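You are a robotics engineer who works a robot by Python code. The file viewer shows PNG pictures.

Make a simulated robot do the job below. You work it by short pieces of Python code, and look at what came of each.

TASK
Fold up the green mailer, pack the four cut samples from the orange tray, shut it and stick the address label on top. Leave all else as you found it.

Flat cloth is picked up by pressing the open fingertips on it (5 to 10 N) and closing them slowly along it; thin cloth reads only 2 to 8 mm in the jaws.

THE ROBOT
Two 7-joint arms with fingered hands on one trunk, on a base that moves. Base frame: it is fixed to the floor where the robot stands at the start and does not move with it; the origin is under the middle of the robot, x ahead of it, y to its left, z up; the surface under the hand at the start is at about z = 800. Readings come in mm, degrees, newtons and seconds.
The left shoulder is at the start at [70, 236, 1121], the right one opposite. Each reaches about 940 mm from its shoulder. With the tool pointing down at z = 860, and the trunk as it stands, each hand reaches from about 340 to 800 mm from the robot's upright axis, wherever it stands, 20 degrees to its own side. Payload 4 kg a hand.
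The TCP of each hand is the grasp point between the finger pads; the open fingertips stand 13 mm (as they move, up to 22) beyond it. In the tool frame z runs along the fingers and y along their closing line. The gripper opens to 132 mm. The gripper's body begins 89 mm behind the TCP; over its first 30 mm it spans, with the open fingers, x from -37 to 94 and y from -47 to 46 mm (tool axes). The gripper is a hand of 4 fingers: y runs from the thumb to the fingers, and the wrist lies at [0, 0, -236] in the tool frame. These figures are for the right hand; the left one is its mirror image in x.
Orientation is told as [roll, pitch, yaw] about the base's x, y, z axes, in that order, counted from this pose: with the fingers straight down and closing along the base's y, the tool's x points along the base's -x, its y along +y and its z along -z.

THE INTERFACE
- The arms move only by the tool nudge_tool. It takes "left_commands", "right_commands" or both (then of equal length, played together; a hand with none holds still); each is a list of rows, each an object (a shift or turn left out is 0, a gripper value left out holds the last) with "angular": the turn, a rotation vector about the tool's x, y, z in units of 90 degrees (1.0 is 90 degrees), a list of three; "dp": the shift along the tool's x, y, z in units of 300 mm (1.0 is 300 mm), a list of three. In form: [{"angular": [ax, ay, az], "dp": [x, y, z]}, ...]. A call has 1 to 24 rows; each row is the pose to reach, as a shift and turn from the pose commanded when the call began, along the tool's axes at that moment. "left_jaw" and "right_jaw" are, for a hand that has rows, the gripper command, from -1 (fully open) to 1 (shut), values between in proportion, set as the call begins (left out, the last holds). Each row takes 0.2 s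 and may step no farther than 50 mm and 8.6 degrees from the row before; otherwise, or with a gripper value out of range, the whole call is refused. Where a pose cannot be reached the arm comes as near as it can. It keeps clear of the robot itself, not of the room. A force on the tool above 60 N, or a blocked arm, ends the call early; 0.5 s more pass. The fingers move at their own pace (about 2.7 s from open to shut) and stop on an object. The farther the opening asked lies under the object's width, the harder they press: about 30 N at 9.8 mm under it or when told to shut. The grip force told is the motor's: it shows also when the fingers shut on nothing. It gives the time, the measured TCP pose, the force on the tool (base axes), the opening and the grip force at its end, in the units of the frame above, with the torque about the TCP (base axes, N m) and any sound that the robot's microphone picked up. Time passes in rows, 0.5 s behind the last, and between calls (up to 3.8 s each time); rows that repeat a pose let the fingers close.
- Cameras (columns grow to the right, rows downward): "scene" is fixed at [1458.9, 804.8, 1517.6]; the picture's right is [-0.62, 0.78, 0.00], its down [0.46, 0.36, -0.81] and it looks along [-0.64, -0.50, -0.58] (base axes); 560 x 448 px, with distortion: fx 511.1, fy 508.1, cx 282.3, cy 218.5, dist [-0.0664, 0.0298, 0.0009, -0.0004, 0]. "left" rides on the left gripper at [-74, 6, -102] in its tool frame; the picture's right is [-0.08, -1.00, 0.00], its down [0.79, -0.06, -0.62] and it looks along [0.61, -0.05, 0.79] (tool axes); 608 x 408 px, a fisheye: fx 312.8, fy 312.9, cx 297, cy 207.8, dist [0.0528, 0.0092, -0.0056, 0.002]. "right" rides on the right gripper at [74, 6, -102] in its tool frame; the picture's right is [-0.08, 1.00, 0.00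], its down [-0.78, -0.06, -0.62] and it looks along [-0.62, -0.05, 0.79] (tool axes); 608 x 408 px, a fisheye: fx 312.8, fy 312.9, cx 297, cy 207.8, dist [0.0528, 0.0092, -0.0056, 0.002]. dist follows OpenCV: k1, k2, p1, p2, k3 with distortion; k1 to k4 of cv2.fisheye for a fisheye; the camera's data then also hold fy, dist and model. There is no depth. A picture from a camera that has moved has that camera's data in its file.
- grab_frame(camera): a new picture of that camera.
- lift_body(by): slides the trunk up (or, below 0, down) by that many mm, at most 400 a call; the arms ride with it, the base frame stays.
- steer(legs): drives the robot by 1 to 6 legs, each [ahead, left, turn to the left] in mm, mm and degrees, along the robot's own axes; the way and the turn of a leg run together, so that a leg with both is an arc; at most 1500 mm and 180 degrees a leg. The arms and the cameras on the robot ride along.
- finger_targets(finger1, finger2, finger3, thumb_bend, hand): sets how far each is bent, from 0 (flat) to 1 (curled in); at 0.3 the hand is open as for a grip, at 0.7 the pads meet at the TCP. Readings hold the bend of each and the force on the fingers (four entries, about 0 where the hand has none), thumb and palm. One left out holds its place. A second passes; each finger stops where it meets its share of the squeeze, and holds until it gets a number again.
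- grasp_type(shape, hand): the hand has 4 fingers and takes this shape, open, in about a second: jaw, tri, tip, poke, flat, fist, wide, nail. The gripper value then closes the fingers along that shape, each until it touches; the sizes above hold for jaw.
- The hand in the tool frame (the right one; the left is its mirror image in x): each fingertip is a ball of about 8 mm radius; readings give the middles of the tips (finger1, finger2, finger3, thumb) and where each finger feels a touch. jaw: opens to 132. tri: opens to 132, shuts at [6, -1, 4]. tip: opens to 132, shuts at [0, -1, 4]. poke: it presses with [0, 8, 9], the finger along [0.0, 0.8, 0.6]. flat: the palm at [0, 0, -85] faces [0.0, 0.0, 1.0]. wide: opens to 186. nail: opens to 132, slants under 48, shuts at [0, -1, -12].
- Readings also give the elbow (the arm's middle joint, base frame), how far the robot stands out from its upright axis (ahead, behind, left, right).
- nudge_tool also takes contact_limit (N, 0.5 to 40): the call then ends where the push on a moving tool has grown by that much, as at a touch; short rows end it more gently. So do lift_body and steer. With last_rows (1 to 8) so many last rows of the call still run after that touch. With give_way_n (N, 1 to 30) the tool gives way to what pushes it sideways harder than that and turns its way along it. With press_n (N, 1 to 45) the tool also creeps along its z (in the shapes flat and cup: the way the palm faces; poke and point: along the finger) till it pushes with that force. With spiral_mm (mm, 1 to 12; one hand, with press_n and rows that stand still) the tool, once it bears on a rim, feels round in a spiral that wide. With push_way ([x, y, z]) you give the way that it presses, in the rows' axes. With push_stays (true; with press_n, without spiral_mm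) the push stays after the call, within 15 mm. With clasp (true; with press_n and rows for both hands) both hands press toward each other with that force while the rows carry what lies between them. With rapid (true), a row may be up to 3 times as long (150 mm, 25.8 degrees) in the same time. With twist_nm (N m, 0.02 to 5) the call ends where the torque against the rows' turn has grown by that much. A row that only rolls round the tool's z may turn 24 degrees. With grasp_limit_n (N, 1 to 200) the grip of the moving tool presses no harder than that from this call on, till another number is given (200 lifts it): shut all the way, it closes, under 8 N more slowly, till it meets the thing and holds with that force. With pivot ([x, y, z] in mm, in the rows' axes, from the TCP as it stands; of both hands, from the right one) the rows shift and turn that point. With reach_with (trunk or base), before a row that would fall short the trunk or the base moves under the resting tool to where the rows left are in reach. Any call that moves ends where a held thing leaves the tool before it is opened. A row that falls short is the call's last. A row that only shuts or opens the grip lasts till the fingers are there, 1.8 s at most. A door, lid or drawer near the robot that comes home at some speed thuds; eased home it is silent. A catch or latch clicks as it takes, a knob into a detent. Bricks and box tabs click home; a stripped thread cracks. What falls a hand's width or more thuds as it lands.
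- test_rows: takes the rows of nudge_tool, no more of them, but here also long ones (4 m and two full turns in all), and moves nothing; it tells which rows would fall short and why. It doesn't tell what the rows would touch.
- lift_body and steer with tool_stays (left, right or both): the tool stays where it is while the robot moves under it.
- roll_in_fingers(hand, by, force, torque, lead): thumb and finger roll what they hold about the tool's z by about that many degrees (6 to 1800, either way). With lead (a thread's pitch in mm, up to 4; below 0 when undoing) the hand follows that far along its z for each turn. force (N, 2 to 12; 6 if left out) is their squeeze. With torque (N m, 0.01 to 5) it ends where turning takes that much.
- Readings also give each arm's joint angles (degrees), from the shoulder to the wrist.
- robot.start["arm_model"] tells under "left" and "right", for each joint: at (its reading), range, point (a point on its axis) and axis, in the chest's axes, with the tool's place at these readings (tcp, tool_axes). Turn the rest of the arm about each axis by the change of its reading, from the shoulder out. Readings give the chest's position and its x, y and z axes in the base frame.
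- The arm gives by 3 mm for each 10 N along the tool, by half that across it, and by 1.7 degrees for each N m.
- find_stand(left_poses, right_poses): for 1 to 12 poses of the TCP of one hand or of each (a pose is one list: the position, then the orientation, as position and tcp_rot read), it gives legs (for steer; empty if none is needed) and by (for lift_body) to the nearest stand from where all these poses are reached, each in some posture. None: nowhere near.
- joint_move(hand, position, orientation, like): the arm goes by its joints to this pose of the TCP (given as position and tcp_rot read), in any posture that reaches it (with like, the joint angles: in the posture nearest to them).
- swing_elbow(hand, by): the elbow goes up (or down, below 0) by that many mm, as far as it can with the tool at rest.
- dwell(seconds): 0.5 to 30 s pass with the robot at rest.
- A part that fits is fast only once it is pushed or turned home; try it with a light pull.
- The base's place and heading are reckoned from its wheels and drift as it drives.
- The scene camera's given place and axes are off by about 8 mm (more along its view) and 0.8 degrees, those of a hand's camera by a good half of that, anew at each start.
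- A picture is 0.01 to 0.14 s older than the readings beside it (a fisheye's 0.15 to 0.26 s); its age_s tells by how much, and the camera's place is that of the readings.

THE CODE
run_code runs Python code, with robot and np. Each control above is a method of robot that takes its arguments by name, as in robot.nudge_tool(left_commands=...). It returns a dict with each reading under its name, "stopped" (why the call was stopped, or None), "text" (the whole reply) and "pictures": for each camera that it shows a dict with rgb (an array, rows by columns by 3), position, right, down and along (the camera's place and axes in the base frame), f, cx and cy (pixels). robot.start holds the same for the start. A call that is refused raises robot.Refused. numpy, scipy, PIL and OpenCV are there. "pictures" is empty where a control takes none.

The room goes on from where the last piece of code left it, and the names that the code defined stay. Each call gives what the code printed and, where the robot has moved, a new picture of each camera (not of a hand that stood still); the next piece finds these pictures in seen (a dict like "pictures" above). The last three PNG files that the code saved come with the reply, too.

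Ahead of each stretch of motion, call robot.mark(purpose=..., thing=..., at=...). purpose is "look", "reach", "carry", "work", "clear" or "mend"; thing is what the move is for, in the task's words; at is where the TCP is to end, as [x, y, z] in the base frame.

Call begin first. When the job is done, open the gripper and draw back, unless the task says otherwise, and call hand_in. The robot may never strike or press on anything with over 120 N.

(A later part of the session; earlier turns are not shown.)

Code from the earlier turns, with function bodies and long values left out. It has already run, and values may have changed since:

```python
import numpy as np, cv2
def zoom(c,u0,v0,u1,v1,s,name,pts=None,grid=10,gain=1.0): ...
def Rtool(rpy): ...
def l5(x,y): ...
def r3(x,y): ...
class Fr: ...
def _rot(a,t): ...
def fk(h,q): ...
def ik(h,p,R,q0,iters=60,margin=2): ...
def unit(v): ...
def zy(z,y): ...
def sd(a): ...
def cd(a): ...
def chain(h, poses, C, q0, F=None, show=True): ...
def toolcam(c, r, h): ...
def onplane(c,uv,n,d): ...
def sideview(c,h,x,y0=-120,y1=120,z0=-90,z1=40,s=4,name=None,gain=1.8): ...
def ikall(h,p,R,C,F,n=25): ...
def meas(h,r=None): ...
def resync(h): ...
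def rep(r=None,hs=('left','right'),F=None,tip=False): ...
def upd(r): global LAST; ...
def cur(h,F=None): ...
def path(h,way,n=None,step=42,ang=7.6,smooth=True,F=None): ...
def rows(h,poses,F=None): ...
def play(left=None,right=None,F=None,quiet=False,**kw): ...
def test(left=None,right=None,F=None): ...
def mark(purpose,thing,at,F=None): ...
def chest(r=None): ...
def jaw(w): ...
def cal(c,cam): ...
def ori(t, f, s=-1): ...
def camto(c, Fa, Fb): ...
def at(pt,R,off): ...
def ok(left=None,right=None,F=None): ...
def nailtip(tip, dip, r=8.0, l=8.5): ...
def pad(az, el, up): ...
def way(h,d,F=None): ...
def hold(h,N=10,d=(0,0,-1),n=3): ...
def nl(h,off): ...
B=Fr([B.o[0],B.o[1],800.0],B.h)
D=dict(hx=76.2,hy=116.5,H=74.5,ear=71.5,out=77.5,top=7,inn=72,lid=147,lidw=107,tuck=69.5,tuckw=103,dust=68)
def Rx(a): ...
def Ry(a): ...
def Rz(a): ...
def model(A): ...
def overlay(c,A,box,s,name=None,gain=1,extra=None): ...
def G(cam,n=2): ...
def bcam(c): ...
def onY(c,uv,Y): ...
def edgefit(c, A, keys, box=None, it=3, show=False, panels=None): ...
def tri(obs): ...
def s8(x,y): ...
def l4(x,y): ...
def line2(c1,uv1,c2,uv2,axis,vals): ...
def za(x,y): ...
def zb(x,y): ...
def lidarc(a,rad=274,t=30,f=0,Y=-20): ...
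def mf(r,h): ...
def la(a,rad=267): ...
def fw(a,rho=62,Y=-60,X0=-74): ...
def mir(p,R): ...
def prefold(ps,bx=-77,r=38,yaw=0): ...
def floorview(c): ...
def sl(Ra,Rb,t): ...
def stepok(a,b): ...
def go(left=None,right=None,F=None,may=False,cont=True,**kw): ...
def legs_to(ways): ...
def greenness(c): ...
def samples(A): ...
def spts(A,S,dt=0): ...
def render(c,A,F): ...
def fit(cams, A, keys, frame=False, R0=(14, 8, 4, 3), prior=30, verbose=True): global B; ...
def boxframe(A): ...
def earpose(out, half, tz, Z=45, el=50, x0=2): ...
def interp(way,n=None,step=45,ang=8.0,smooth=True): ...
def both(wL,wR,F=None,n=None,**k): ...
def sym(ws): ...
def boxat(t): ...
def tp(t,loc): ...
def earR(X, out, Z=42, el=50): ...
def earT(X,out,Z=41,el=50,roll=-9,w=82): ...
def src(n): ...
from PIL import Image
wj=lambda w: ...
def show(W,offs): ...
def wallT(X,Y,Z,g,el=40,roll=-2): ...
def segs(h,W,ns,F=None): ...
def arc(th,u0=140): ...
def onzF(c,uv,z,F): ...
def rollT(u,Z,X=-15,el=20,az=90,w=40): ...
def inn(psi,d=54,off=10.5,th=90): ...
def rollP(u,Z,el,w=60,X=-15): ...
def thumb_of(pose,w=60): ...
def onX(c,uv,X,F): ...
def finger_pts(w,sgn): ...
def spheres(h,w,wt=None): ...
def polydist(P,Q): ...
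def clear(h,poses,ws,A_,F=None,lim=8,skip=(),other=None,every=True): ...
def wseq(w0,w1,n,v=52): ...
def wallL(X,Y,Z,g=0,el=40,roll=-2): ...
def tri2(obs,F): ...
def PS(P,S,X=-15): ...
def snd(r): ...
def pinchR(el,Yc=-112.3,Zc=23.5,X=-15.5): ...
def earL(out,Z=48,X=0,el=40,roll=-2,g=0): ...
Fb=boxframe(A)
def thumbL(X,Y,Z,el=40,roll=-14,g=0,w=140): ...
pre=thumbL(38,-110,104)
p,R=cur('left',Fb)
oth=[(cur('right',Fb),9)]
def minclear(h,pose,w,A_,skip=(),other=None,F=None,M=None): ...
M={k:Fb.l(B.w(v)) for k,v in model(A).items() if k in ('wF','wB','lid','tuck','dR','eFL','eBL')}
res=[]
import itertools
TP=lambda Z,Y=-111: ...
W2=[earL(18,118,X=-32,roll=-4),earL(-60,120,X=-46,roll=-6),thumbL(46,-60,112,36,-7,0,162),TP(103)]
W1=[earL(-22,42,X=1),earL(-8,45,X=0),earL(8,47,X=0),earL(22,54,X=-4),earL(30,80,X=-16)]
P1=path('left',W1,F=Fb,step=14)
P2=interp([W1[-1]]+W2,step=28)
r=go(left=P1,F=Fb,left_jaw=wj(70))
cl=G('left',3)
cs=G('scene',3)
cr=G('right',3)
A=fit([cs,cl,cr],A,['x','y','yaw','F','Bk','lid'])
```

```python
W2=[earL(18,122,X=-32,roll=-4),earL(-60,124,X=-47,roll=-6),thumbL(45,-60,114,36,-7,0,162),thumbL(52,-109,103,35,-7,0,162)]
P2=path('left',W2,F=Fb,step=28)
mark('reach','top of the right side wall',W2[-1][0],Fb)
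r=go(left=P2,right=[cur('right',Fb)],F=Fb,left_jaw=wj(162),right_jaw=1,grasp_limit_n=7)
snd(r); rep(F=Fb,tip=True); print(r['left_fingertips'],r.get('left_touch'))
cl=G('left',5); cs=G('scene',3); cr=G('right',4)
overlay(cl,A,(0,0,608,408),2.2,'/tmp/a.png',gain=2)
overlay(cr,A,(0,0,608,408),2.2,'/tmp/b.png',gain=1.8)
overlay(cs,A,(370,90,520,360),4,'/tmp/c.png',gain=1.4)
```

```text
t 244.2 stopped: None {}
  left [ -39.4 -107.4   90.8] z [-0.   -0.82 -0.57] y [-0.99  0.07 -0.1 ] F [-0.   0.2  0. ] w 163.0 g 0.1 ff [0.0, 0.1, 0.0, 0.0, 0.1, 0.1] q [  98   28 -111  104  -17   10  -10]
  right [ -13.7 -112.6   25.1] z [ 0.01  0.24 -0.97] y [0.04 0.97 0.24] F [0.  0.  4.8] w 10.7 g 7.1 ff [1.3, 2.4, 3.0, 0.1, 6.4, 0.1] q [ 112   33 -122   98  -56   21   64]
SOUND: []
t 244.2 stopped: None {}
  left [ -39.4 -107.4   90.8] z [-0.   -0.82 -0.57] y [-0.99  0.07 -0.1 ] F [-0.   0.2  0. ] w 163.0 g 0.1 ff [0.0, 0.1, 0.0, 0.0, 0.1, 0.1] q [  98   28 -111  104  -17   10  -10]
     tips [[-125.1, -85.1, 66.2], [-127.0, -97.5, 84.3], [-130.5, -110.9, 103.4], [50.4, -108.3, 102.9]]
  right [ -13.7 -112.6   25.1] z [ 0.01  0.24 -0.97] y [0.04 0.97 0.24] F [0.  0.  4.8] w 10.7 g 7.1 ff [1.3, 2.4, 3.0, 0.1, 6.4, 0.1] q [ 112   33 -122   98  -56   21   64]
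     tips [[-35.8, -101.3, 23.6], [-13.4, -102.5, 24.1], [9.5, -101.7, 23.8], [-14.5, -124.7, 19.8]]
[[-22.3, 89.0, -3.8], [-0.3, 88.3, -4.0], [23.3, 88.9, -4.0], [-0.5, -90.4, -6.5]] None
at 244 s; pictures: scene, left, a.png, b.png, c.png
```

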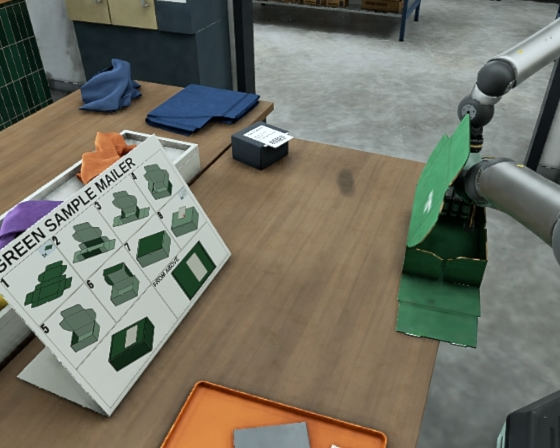

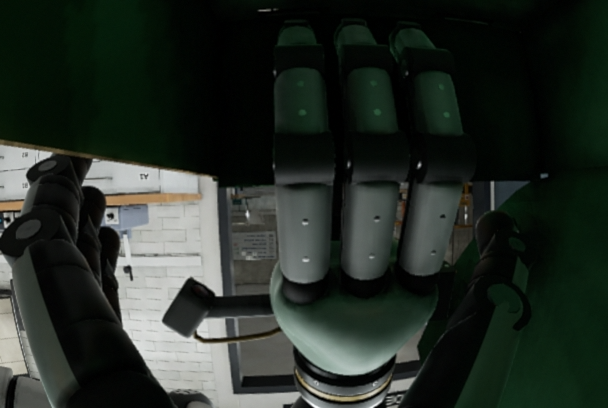

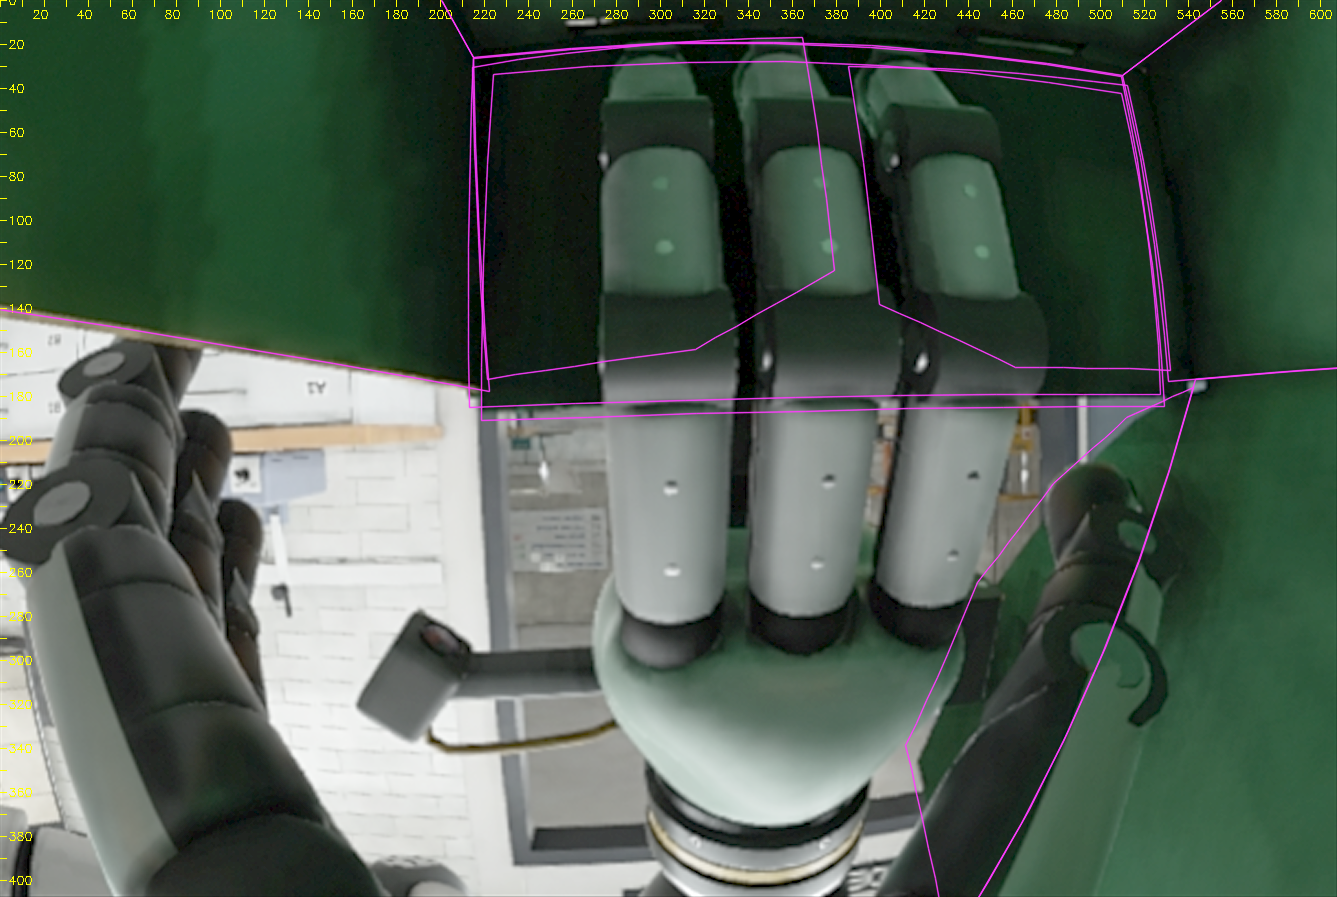

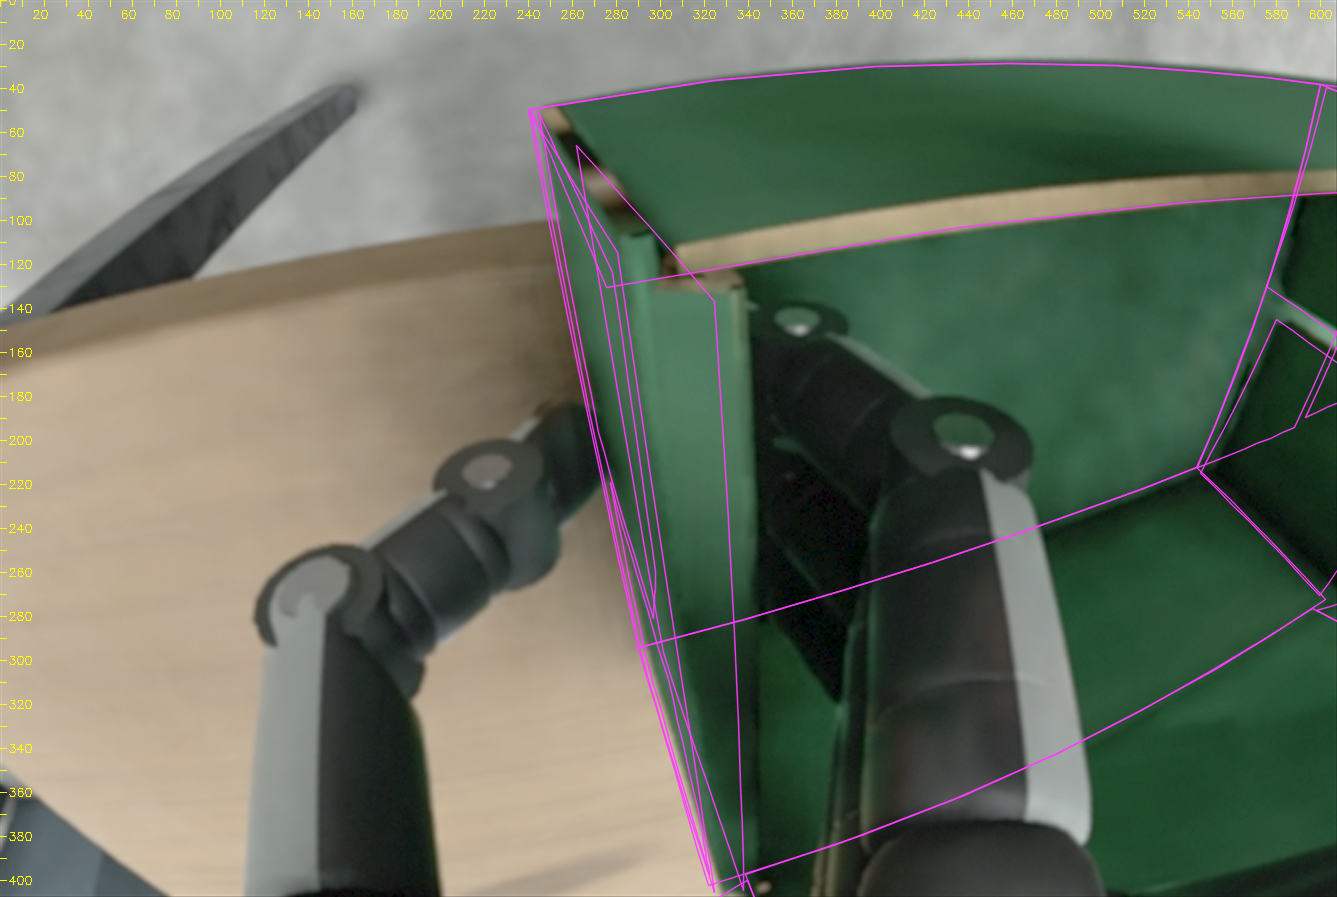

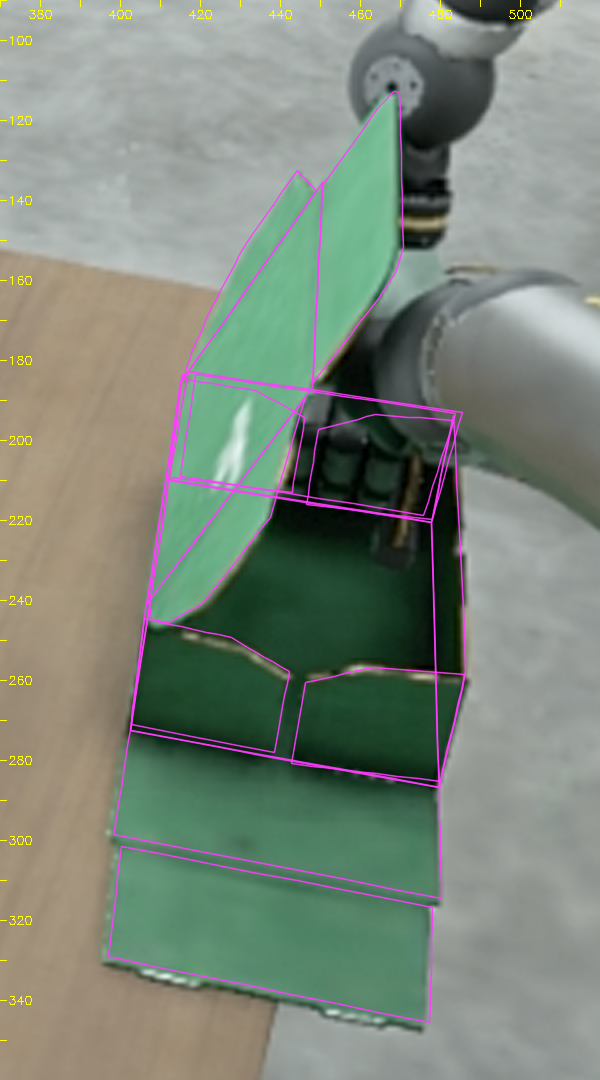

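```python
def avg(cam,n=10): return np.mean([robot.grab_frame(camera=cam)['pictures'][cam]['rgb'].astype(float) for i in range(n)],0)
im=avg('left',12); zoom(np.clip(im*12,0,255).astype(np.uint8),200,0,540,60,4,'/tmp/a.png',gain=1.3)
tgt=thumbL(52,-111.7,94.5,35,-7,0,162)
mark('work','top of the right side wall',tgt[0],Fb)
r=go(left=path('left',[tgt],n=2,F=Fb),F=Fb); rep(F=Fb,tip=True,hs=['left'])
r=play(left=[cur('left',Fb)]*8,F=Fb,press_n=16,push_way=way('left',(0,0,-1)))
snd(r); rep(F=Fb,tip=True); print(r.get('left_touch'))
im=avg('left',12); zoom(np.clip(im*12,0,255).astype(np.uint8),200,0,540,60,4,'/tmp/b.png',gain=1.3)
cr=G('right',3); zoom(cr,260,80,380,200,7,'/tmp/c.png',gain=1.6)
```

```text
t 245.0 stopped: None {}
  left [ -40.2 -110.5   81.8] z [-0.   -0.82 -0.57] y [-0.99  0.07 -0.1 ] F [-0.5  0.3 -0.2] w 163.0 g 0.0 ff [0.1, 0.0, 0.0, 0.0, 0.0, 0.0] q [  97   27 -111  104  -17    9  -11]
t 245.0 stopped: None {}
  left [ -40.2 -110.5   81.8] z [-0.   -0.82 -0.57] y [-0.99  0.07 -0.1 ] F [-0.5  0.3 -0.2] w 163.0 g 0.0 ff [0.1, 0.0, 0.0, 0.0, 0.0, 0.0] q [  97   27 -111  104  -17    9  -11]
     tips [[-125.8, -88.3, 57.2], [-127.8, -100.7, 75.3], [-131.2, -114.1, 94.4], [49.6, -111.4, 93.9]]
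t 247.1 stopped: None {}
  left [ -39.5 -111.4   69.6] z [ 0.02 -0.82 -0.57] y [-0.99  0.08 -0.14] F [-2.4 -0.5 14.6] w 160.6 g 0.1 ff [0.0, 0.1, 0.1, 0.0, 12.8, 0.0] q [  95   27 -112  104  -15    7  -14]
SOUND: []
t 247.1 stopped: None {}
  left [ -39.5 -111.4   69.6] z [ 0.02 -0.82 -0.57] y [-0.99  0.08 -0.14] F [-2.4 -0.5 14.6] w 160.6 g 0.1 ff [0.0, 0.1, 0.1, 0.0, 12.8, 0.0] q [  95   27 -112  104  -15    7  -14]
     tips [[-123.8, -89.1, 40.9], [-126.7, -101.3, 59.0], [-131.1, -114.5, 78.1], [51.2, -113.1, 86.4]]
  right [ -13.8 -112.7   24.9] z [ 0.01  0.23 -0.97] y [0.04 0.97 0.23] F [ 1.2 -0.1  3. ] w 10.7 g 7.3 ff [1.2, 2.2, 3.1, 0.1, 6.7, 0.0] q [ 112   33 -122   98  -55   21   64]
     tips [[-36.0, -101.4, 23.3], [-13.5, -102.5, 23.8], [9.4, -101.7, 23.6], [-14.6, -124.7, 19.6]]
[None, None, None, [-6.6, -91.4, -5.8]]
at 247 s; pictures: scene, left, a.png, b.png, c.png
```

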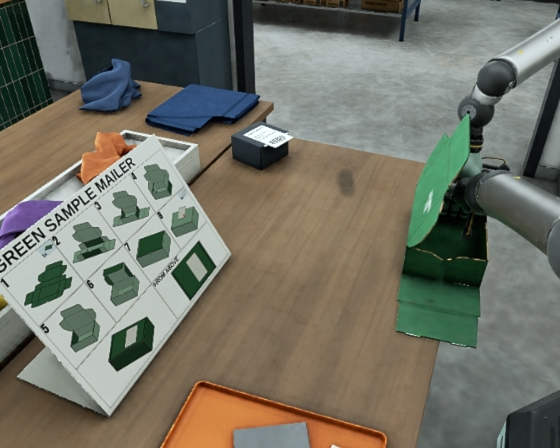

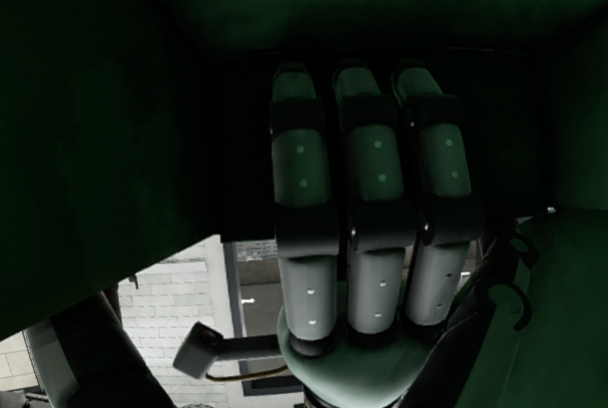

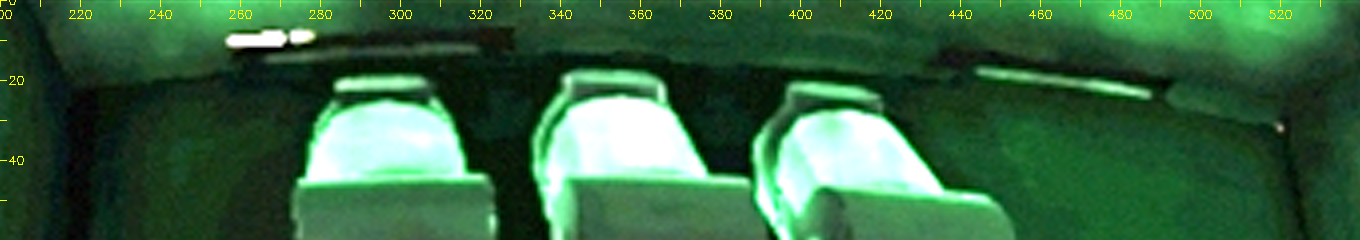

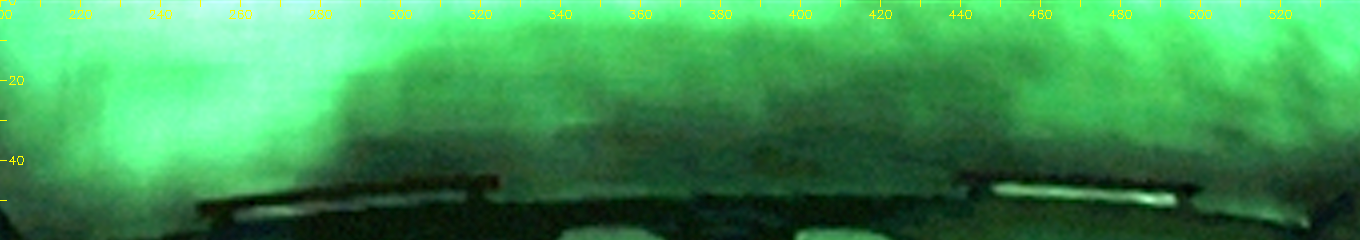

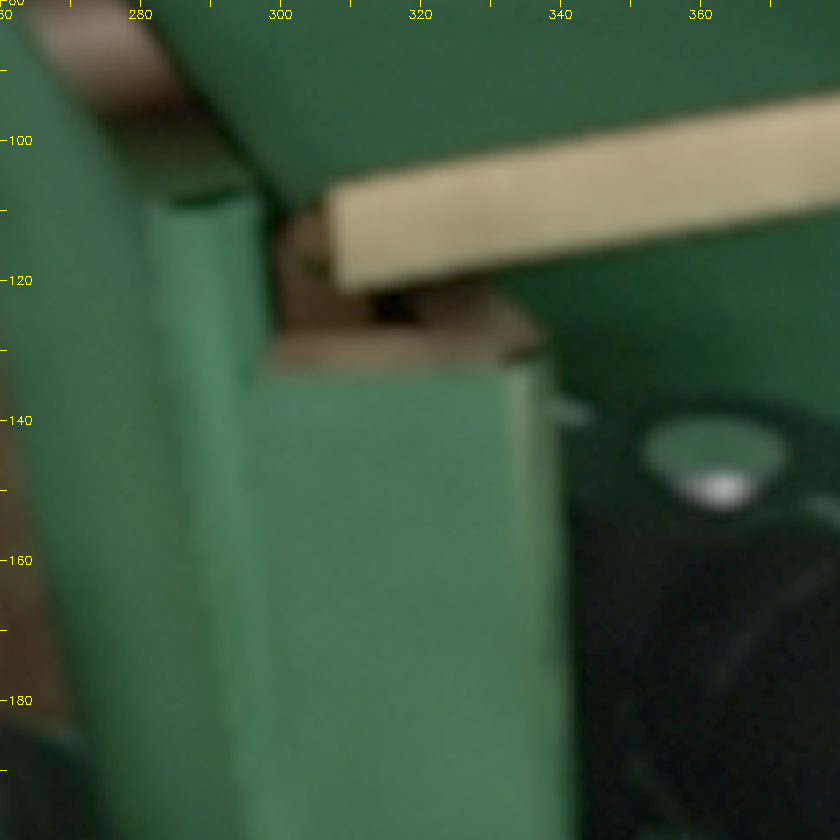

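```python
im0=np.array(Image.open('/tmp/l.png'))
zoom(im0,900,30,1100,260,6,'/tmp/a.png',gain=1.2,grid=20)
im=avg('left',24)
zoom(np.clip(im*9,0,255).astype(np.uint8),425,30,535,70,12,'/tmp/b.png',gain=1.2)
zoom(np.clip(im*12,0,255).astype(np.uint8),235,30,345,70,12,'/tmp/c.png',gain=1.2)
cl=G('left',2); print(Fb.l(np.array(cl['position'])))
for uv in ((249,51),(325,43.5),(440,42.5),(500,46),(258,53),(316,49),(448,47),(494,50),(380,49.5)): print(uv,onzF(cl,uv,3,Fb).round(1))
```

```text
[-35.4  13.6  60.4]
(249, 51) [[ -53.5 -104.9    3. ]]
(325, 43.5) [[ -23.1 -104.3    3. ]]
(440, 42.5) [[  25.5 -104.2    3. ]]
(500, 46) [[  55.3 -103.5    3. ]]
(258, 53) [[ -50.3 -107.8    3. ]]
(316, 49) [[ -26.5 -109.     3. ]]
(448, 47) [[  31.1 -108.3    3. ]]
(494, 50) [[  55.  -108.2    3. ]]
(380, 49.5) [[   1.  -112.1    3. ]]
at 247 s; pictures: a.png, b.png, c.png
```

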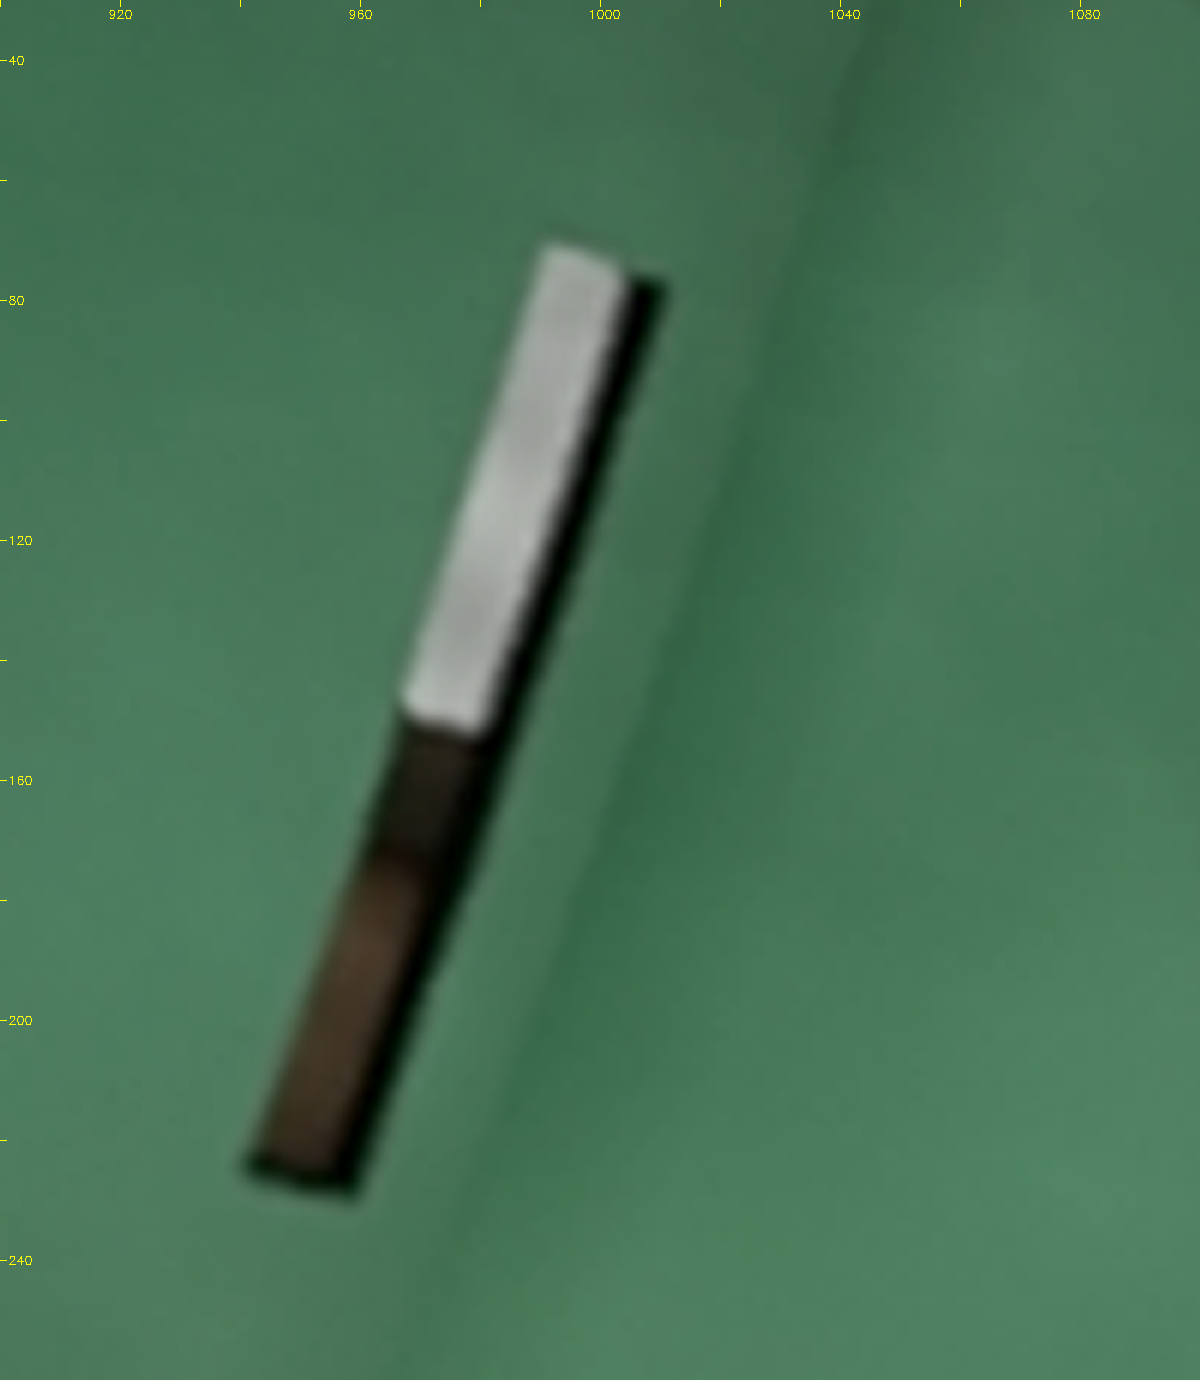

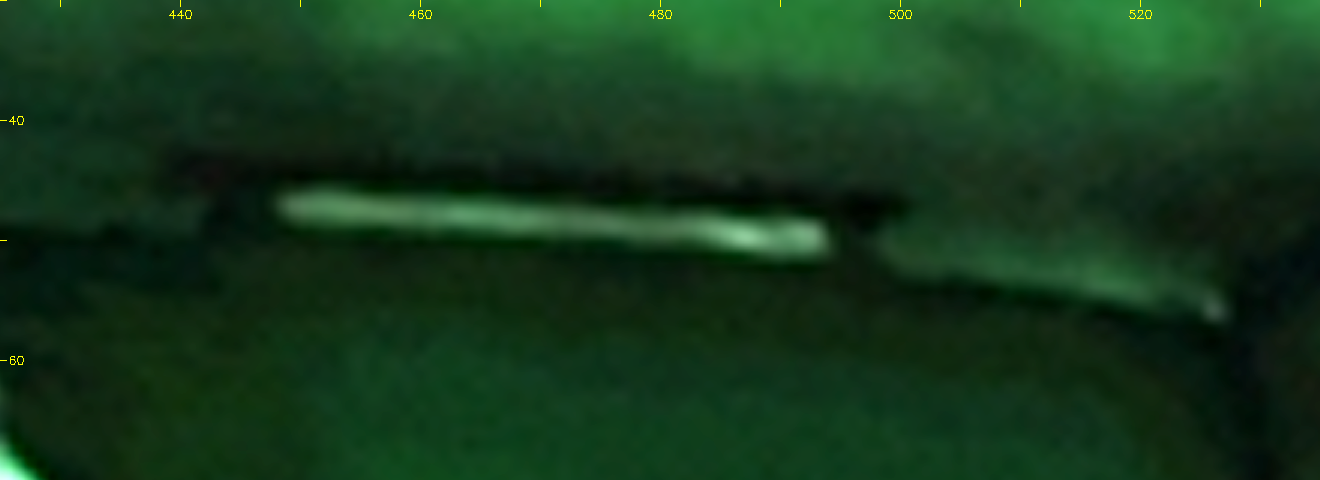

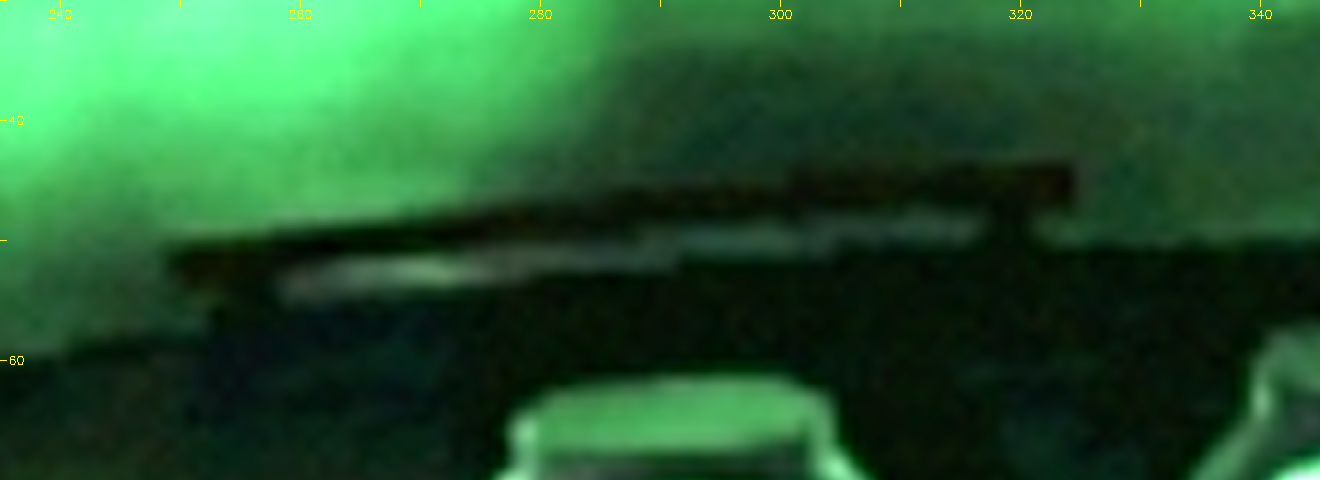

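```python
p,R=cur('left',Fb); th=np.array([0,-90.4,-6.5]); c=p+R@th; print(p,c)
W=[]
for k in range(1,11):
    s=min(1,k/5); Rn=Ry(4*s)@R; W.append(at(c+[1*s,3.5*s,0],Rn,th))
print(W[-1][0])
r=play(left=W,F=Fb,press_n=28,push_way=way('left',(0,0,-1)))
snd(r); rep(F=Fb,tip=True); t=r.get('left_touch'); print(t, Fb.l(np.array(r['left_position'])+Rtool(r['left_tcp_rot'])@np.array(t[3])) if t and t[3] else None)
im=avg('left',16)
zoom(np.clip(im*10,0,255).astype(np.uint8),200,10,560,100,4,'/tmp/b.png',gain=1.2)
cr=G('right',3); zoom(cr,260,80,380,200,7,'/tmp/c.png',gain=1.6)
```

```text
[ -39.1 -112.3   66.7] [  50.  -113.8   83.4]
[ -39.1 -108.8   73. ]
t 249.4 stopped: None {}
  left [ -40.  -110.4   69.7] z [-0.   -0.83 -0.56] y [-0.99  0.08 -0.12] F [-2.6 -2.9 28.3] w 162.7 g 0.2 ff [0.1, 0.0, 0.0, 0.1, 28.0, 0.0] q [  95   28 -111  103  -15    9  -14]
SOUND: []
t 249.4 stopped: None {}
  left [ -40.  -110.4   69.7] z [-0.   -0.83 -0.56] y [-0.99  0.08 -0.12] F [-2.6 -2.9 28.3] w 162.7 g 0.2 ff [0.1, 0.0, 0.0, 0.1, 28.0, 0.0] q [  95   28 -111  103  -15    9  -14]
     tips [[-124.8, -87.5, 42.9], [-127.3, -99.5, 61.1], [-131.4, -112.5, 80.5], [51.0, -112.7, 84.2]]
  right [ -14.2 -112.1   24.3] z [ 0.01  0.23 -0.97] y [0.04 0.97 0.23] F [1.8 0.2 1.6] w 10.7 g 6.6 ff [1.4, 2.3, 3.3, 0.1, 6.8, 0.1] q [ 111   33 -122   98  -55   21   64]
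     tips [[-36.4, -100.9, 22.7], [-14.7, -102.1, 21.2], [8.9, -101.2, 23.0], [-13.8, -124.0, 19.2]]
[None, None, None, [-6.0, -90.8, -4.5]] [  50.7 -110.8   78.1]
at 249 s; pictures: scene, b.png, c.png
```

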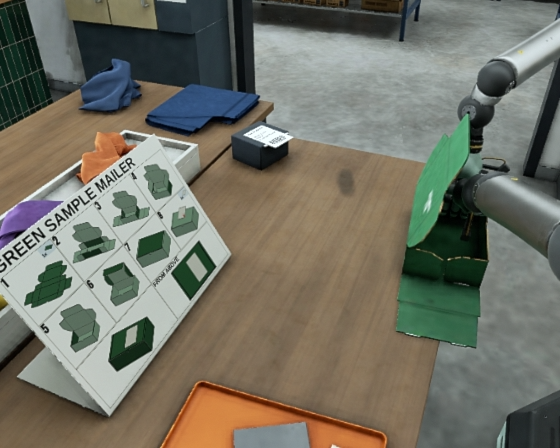

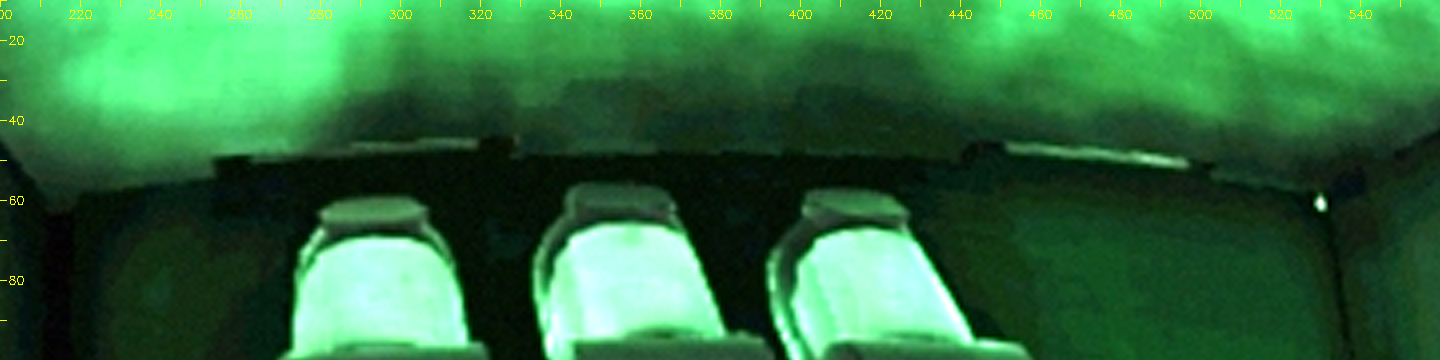

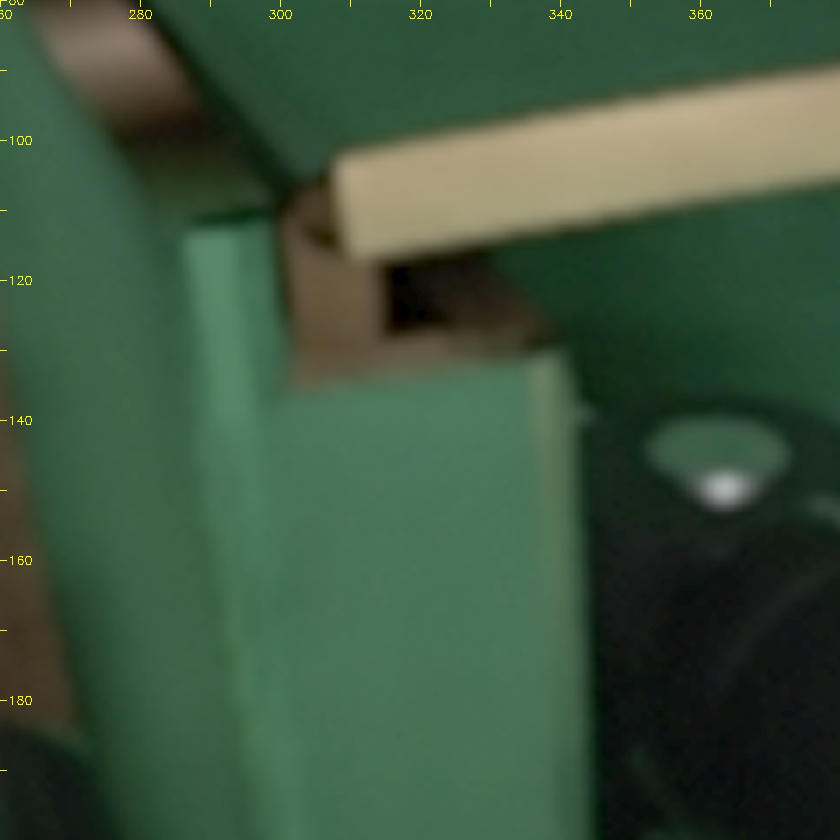

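```python
p,R=cur('left',Fb); c=p+R@th; print(p,c)
W=[]
for k in range(1,8):
    s=min(1,k/4); Rn=Ry(1.5*s)@R; W.append(at(c+[0,4*s,0],Rn,th))
r=play(left=W,F=Fb,press_n=38,push_way=way('left',(0,0,-1)))
snd(r); rep(F=Fb,tip=True); t=r.get('left_touch'); print(t, Fb.l(np.array(r['left_position'])+Rtool(r['left_tcp_rot'])@np.array(t[3])) if t and t[3] else None)
im=avg('left',16)
zoom(np.clip(im*10,0,255).astype(np.uint8),200,10,560,100,4,'/tmp/b.png',gain=1.2)
cr=G('right',3); zoom(cr,260,80,380,200,7,'/tmp/c.png',gain=1.6)
```

```text
[ -39.6 -111.6   64.3] [  49.8 -113.7   78.7]
t 251.1 stopped: None {'heard': 'click, click'}
  left [ -39.4 -110.    69.1] z [-0.   -0.84 -0.55] y [-0.99  0.09 -0.13] F [-1.9 -5.5 37.1] w 162.5 g 0.0 ff [0.2, 0.0, 0.0, 0.0, 37.9, 0.0] q [  94   28 -111  102  -14    9  -16]
SOUND: ['heard: click, click']
t 251.1 stopped: None {'heard': 'click, click'}
  left [ -39.4 -110.    69.1] z [-0.   -0.84 -0.55] y [-0.99  0.09 -0.13] F [-1.9 -5.5 37.1] w 162.5 g 0.0 ff [0.2, 0.0, 0.0, 0.0, 37.9, 0.0] q [  94   28 -111  102  -14    9  -16]
     tips [[-123.9, -87.0, 41.2], [-126.6, -98.8, 59.6], [-130.9, -111.5, 79.1], [50.7, -111.8, 84.2]]
  right [ -14.3 -112.1   24.3] z [ 0.01  0.23 -0.97] y [0.04 0.97 0.23] F [3.4 0.7 0.8] w 10.7 g 6.6 ff [1.5, 2.2, 3.2, 0.0, 6.3, 0.0] q [ 111   33 -122   98  -55   21   64]
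     tips [[-36.5, -100.8, 22.7], [-14.1, -100.3, 21.7], [8.9, -101.2, 23.0], [-13.9, -124.0, 19.2]]
[None, None, None, [-4.9, -89.5, -3.7]] [  49.8 -112.    78.6]
at 251 s; pictures: scene, b.png, c.png
```

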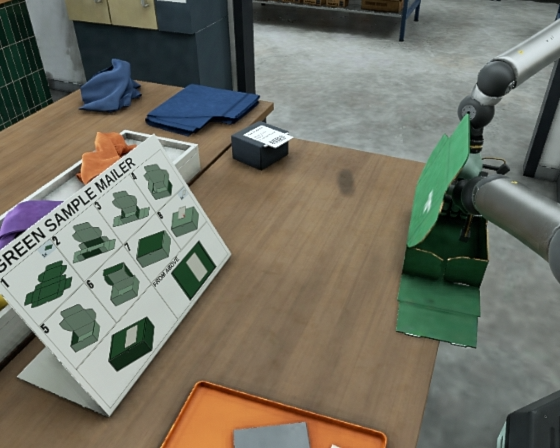

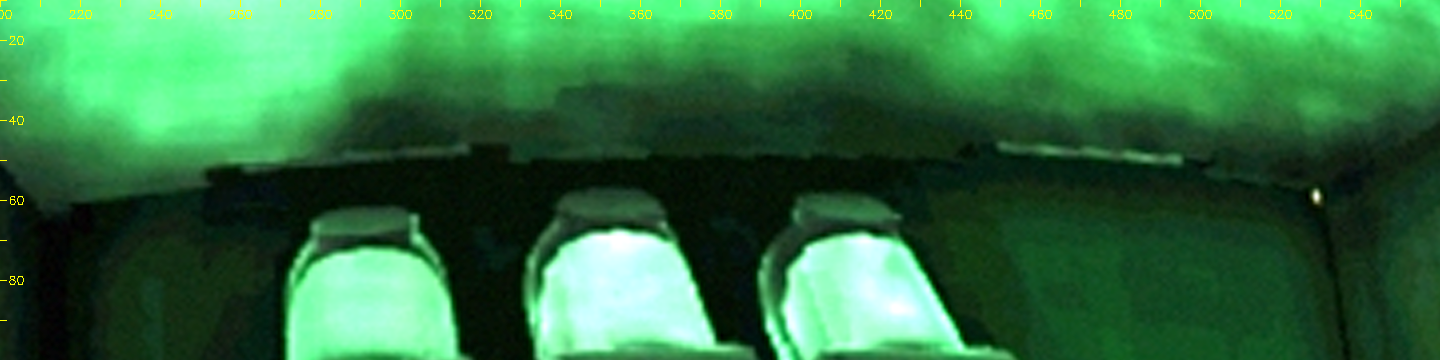

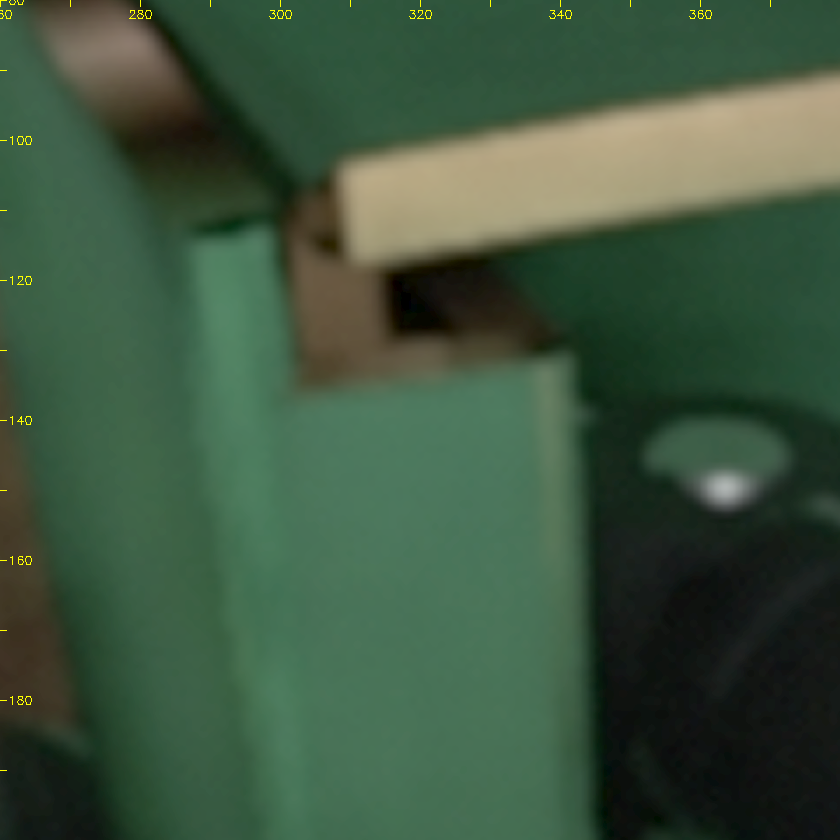

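```python
_sph=spheres
def spheres(h,w,wt=None):
    S,N=_sph(h,w,wt); sx=1 if h=='right' else -1
    S=np.vstack([S,[[-44*sx,0,-120,11],[-44*sx,0,-134,11]]]); return S,N+['sidebox']*2
D.update(hy=115.5,out=75,top=5.3,inn=70)
A.update(x=-92.7,y=-30.3,yaw=8.1,F=88,Bk=87,lid=24.5,sR=90,t1R=90,t2R=90,eFR=90,eBR=90,eFL=90,eBL=89); Fb=boxframe(A)
def HRp(X,Y,Z,lean): return (np.array([X,Y,Z],float),zy([sd(lean),0,-cd(lean)],[0,1,0]))
def L(x): return mir(*x)
Y0=-118.5
preL=L(rollT(142,-14,X=-96,az=80,el=25))
e=earL(35,122,X=-50,roll=-4)
WL=[thumbL(52,-108,104,35,-7,0,162),thumbL(45,-60,115,36,-7,0,162),earL(-60,126,X=-47,roll=-6),e,(np.array([-80,215,90.]),sl(e[1],preL[1],0.5)),(np.array([-98,250,42.]),sl(e[1],preL[1],0.9)),preL]
PL=[thumbL(51,-111,92,35,-6,0,162)]; PL+=interp(PL+WL,step=40,ang=8.2)
p,R=cur('right',Fb)
WR=[(p+[-10,2,28],sl(R,HRp(0,0,0,12)[1],0.35)),(np.array([-32,-108,90.]),sl(R,HRp(0,0,0,16)[1],0.8)),HRp(-30,-85,102,18),HRp(-18,-52,85,19),HRp(4,-42,48,18),HRp(14,-42,28,16)]
PR=[(p,R)]*4+interp([(p,R)]+WR,step=22)
n=max(len(PL),len(PR)); print(len(PL),len(PR))
wl=wseq(162,40,len(PL)); wr=wseq(10,50,len(PR))
clear('left',PL,wl,A,other=list(zip(PR,wr)),every=False)
print('--'); clear('right',PR,wr,A,every=False)
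print(ok(left=PL,right=PR,F=Fb))
```

```text
21 14
0 [ -41 -110   81] w152 eBR:th.0 7; sR:th.0 4; iR:th.0 4; hands:th.5/f3.10 1
1 [-44 -81  99] w141 tuck:wrist 7; hands:th.1/f3.10 7
19 [-98 251  37] w40 table:th.3 -3
20 [-94 252  12] w40 table:th.3 -29
--
0 [ -14 -109   27] w20 eFR:th.0 4; dR:sidebox 5; sR:th.0 2; iR:th.0 8
1 [ -14 -109   27] w31 dR:sidebox 5; sR:th.0 7
2 [ -14 -109   27] w41 dR:sidebox 5; table:th.0 8
3 [ -14 -109   27] w50 dR:sidebox 5; table:th.0 7
13 [ 14 -42  28] w50 base:f1.0 6; tuck:wrist 6; iR:th.7 4
True
at 251 s; pictures: scene
```

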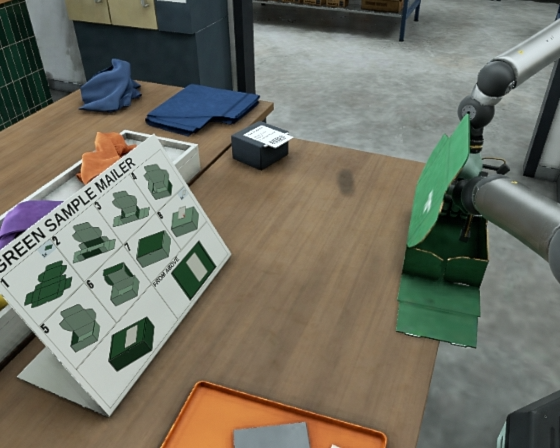

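```python
def rollT(u,Z,X=-15,el=20,az=90,w=68): return at([X,Y0-u,Z],pad(az,el,1),[0,-w/2-9.5,4])
preL=L(rollT(142,-14,X=-96,az=80,el=25))
WL=[thumbL(52,-108,104,35,-7,0,162),thumbL(45,-60,115,36,-7,0,162),earL(-60,126,X=-47,roll=-6),e,(np.array([-80,215,98.]),sl(e[1],preL[1],0.5)),(np.array([-100,246,55.]),sl(e[1],preL[1],0.9)),preL]
PL=[thumbL(51,-111,92,35,-6,0,162)]; PL+=interp(PL+WL,step=40,ang=8.2)
p,R=cur('right',Fb)
WR=[(p+[-10,1,28],sl(R,HRp(0,0,0,12)[1],0.35)),(np.array([-32,-108,90.]),sl(R,HRp(0,0,0,16)[1],0.8)),HRp(-30,-85,104,18),HRp(-18,-46,87,19),HRp(2,-36,48,18),HRp(10,-36,26,16)]
PR=[(p,R)]*2+[(p+[0,0,1.5],R),(p+[0,0,3],R)]+interp([(p+[0,0,3],R)]+WR,step=18)
wl=wseq(162,68,len(PL)); wr=wseq(10,46,len(PR))
clear('left',PL,wl,A,other=list(zip(PR,wr)),every=False); clear('right',PR,wr,A,every=False)
mark('reach','left side panel and base of the mailer',preL[0],Fb)
r=go(left=PL,right=PR,F=Fb,left_jaw=wj(68),right_jaw=wj(46),grasp_limit_n=20)
snd(r); rep(F=Fb,tip=True)
cl=G('left',3); cs=G('scene',3); cr=G('right',3)
A=fit([cs,cl,cr],A,['x','y','yaw','F','Bk','lid'])
Ye=np.linspace(0,380,20); edge=np.c_[-127.5-0.035*Ye,Ye,0*Ye]
overlay(cl,A,(0,0,608,408),2.2,'/tmp/a.png',gain=1.6,extra=edge)
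overlay(cr,A,(0,0,608,408),2.2,'/tmp/b.png',gain=2.2)
overlay(cs,A,(370,90,520,360),4,'/tmp/c.png',gain=1.4)
```

```text
0 [ -41 -110   81] w152 eBR:th.0 7; sR:th.0 4; iR:th.0 4; hands:th.5/f3.10 1
1 [-44 -81  99] w141 tuck:wrist 7; hands:th.1/f3.10 7
19 [-100  246   50] w68 table:th.0 1
20 [-93 246  27] w68 table:th.0 -22
0 [ -14 -109   27] w20 eFR:th.0 4; dR:sidebox 5; sR:th.0 2; iR:th.0 8
1 [ -14 -109   27] w31 dR:sidebox 5; sR:th.0 7
2 [ -14 -109   28] w41 dR:sidebox 5
3 [ -14 -109   30] w46 dR:sidebox 4
15 [ 10 -36  26] w46 base:f1.0 4; table:f1.0 7
t 255.8 stopped: None {}
  left [-107.   254.5   28.4] z [ 0.12 -0.87 -0.47] y [ 0.2  -0.44  0.87] F [-0.3  0.4  0.9] w 67.4 g 0.0 ff [0.0, 0.1, 0.1, 0.0, 0.1, 0.1] q [  94   88 -120  120  -23   33   58]
  right [  8.4 -36.5  24.4] z [ 0.27  0.01 -0.96] y [-0.01  1.    0.  ] F [-1.4 -0.8  8.5] w 46.1 g 0.0 ff [9.3, 0.0, 0.0, 0.0, 0.1, 0.0] q [ 113   16 -121  102  -59    2   79]
SOUND: []
t 255.8 stopped: None {}
  left [-107.   254.5   28.4] z [ 0.12 -0.87 -0.47] y [ 0.2  -0.44  0.87] F [-0.3  0.4  0.9] w 67.4 g 0.0 ff [0.0, 0.1, 0.1, 0.0, 0.1, 0.1] q [  94   88 -120  120  -23   33   58]
     tips [[-120.6, 226.7, 65.3], [-98.6, 230.9, 62.5], [-76.4, 235.3, 59.8], [-114.6, 270.1, -11.0]]
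  right [  8.4 -36.5  24.4] z [ 0.27  0.01 -0.96] y [-0.01  1.    0.  ] F [-1.4 -0.8  8.5] w 46.1 g 0.0 ff [9.3, 0.0, 0.0, 0.0, 0.1, 0.0] q [ 113   16 -121  102  -59    2   79]
     tips [[-12.9, -6.8, 14.2], [9.5, -5.2, 20.1], [32.1, -6.2, 25.9], [10.1, -68.6, 20.3]]
{'x': -101.9, 'y': -22.2, 'yaw': 11.9, 'F': 90.5, 'Bk': 83.7, 'lid': 28.1} n [249, 39, 3] rms 1.23
at 256 s; pictures: scene, right, left, a.png, b.png, c.png
```

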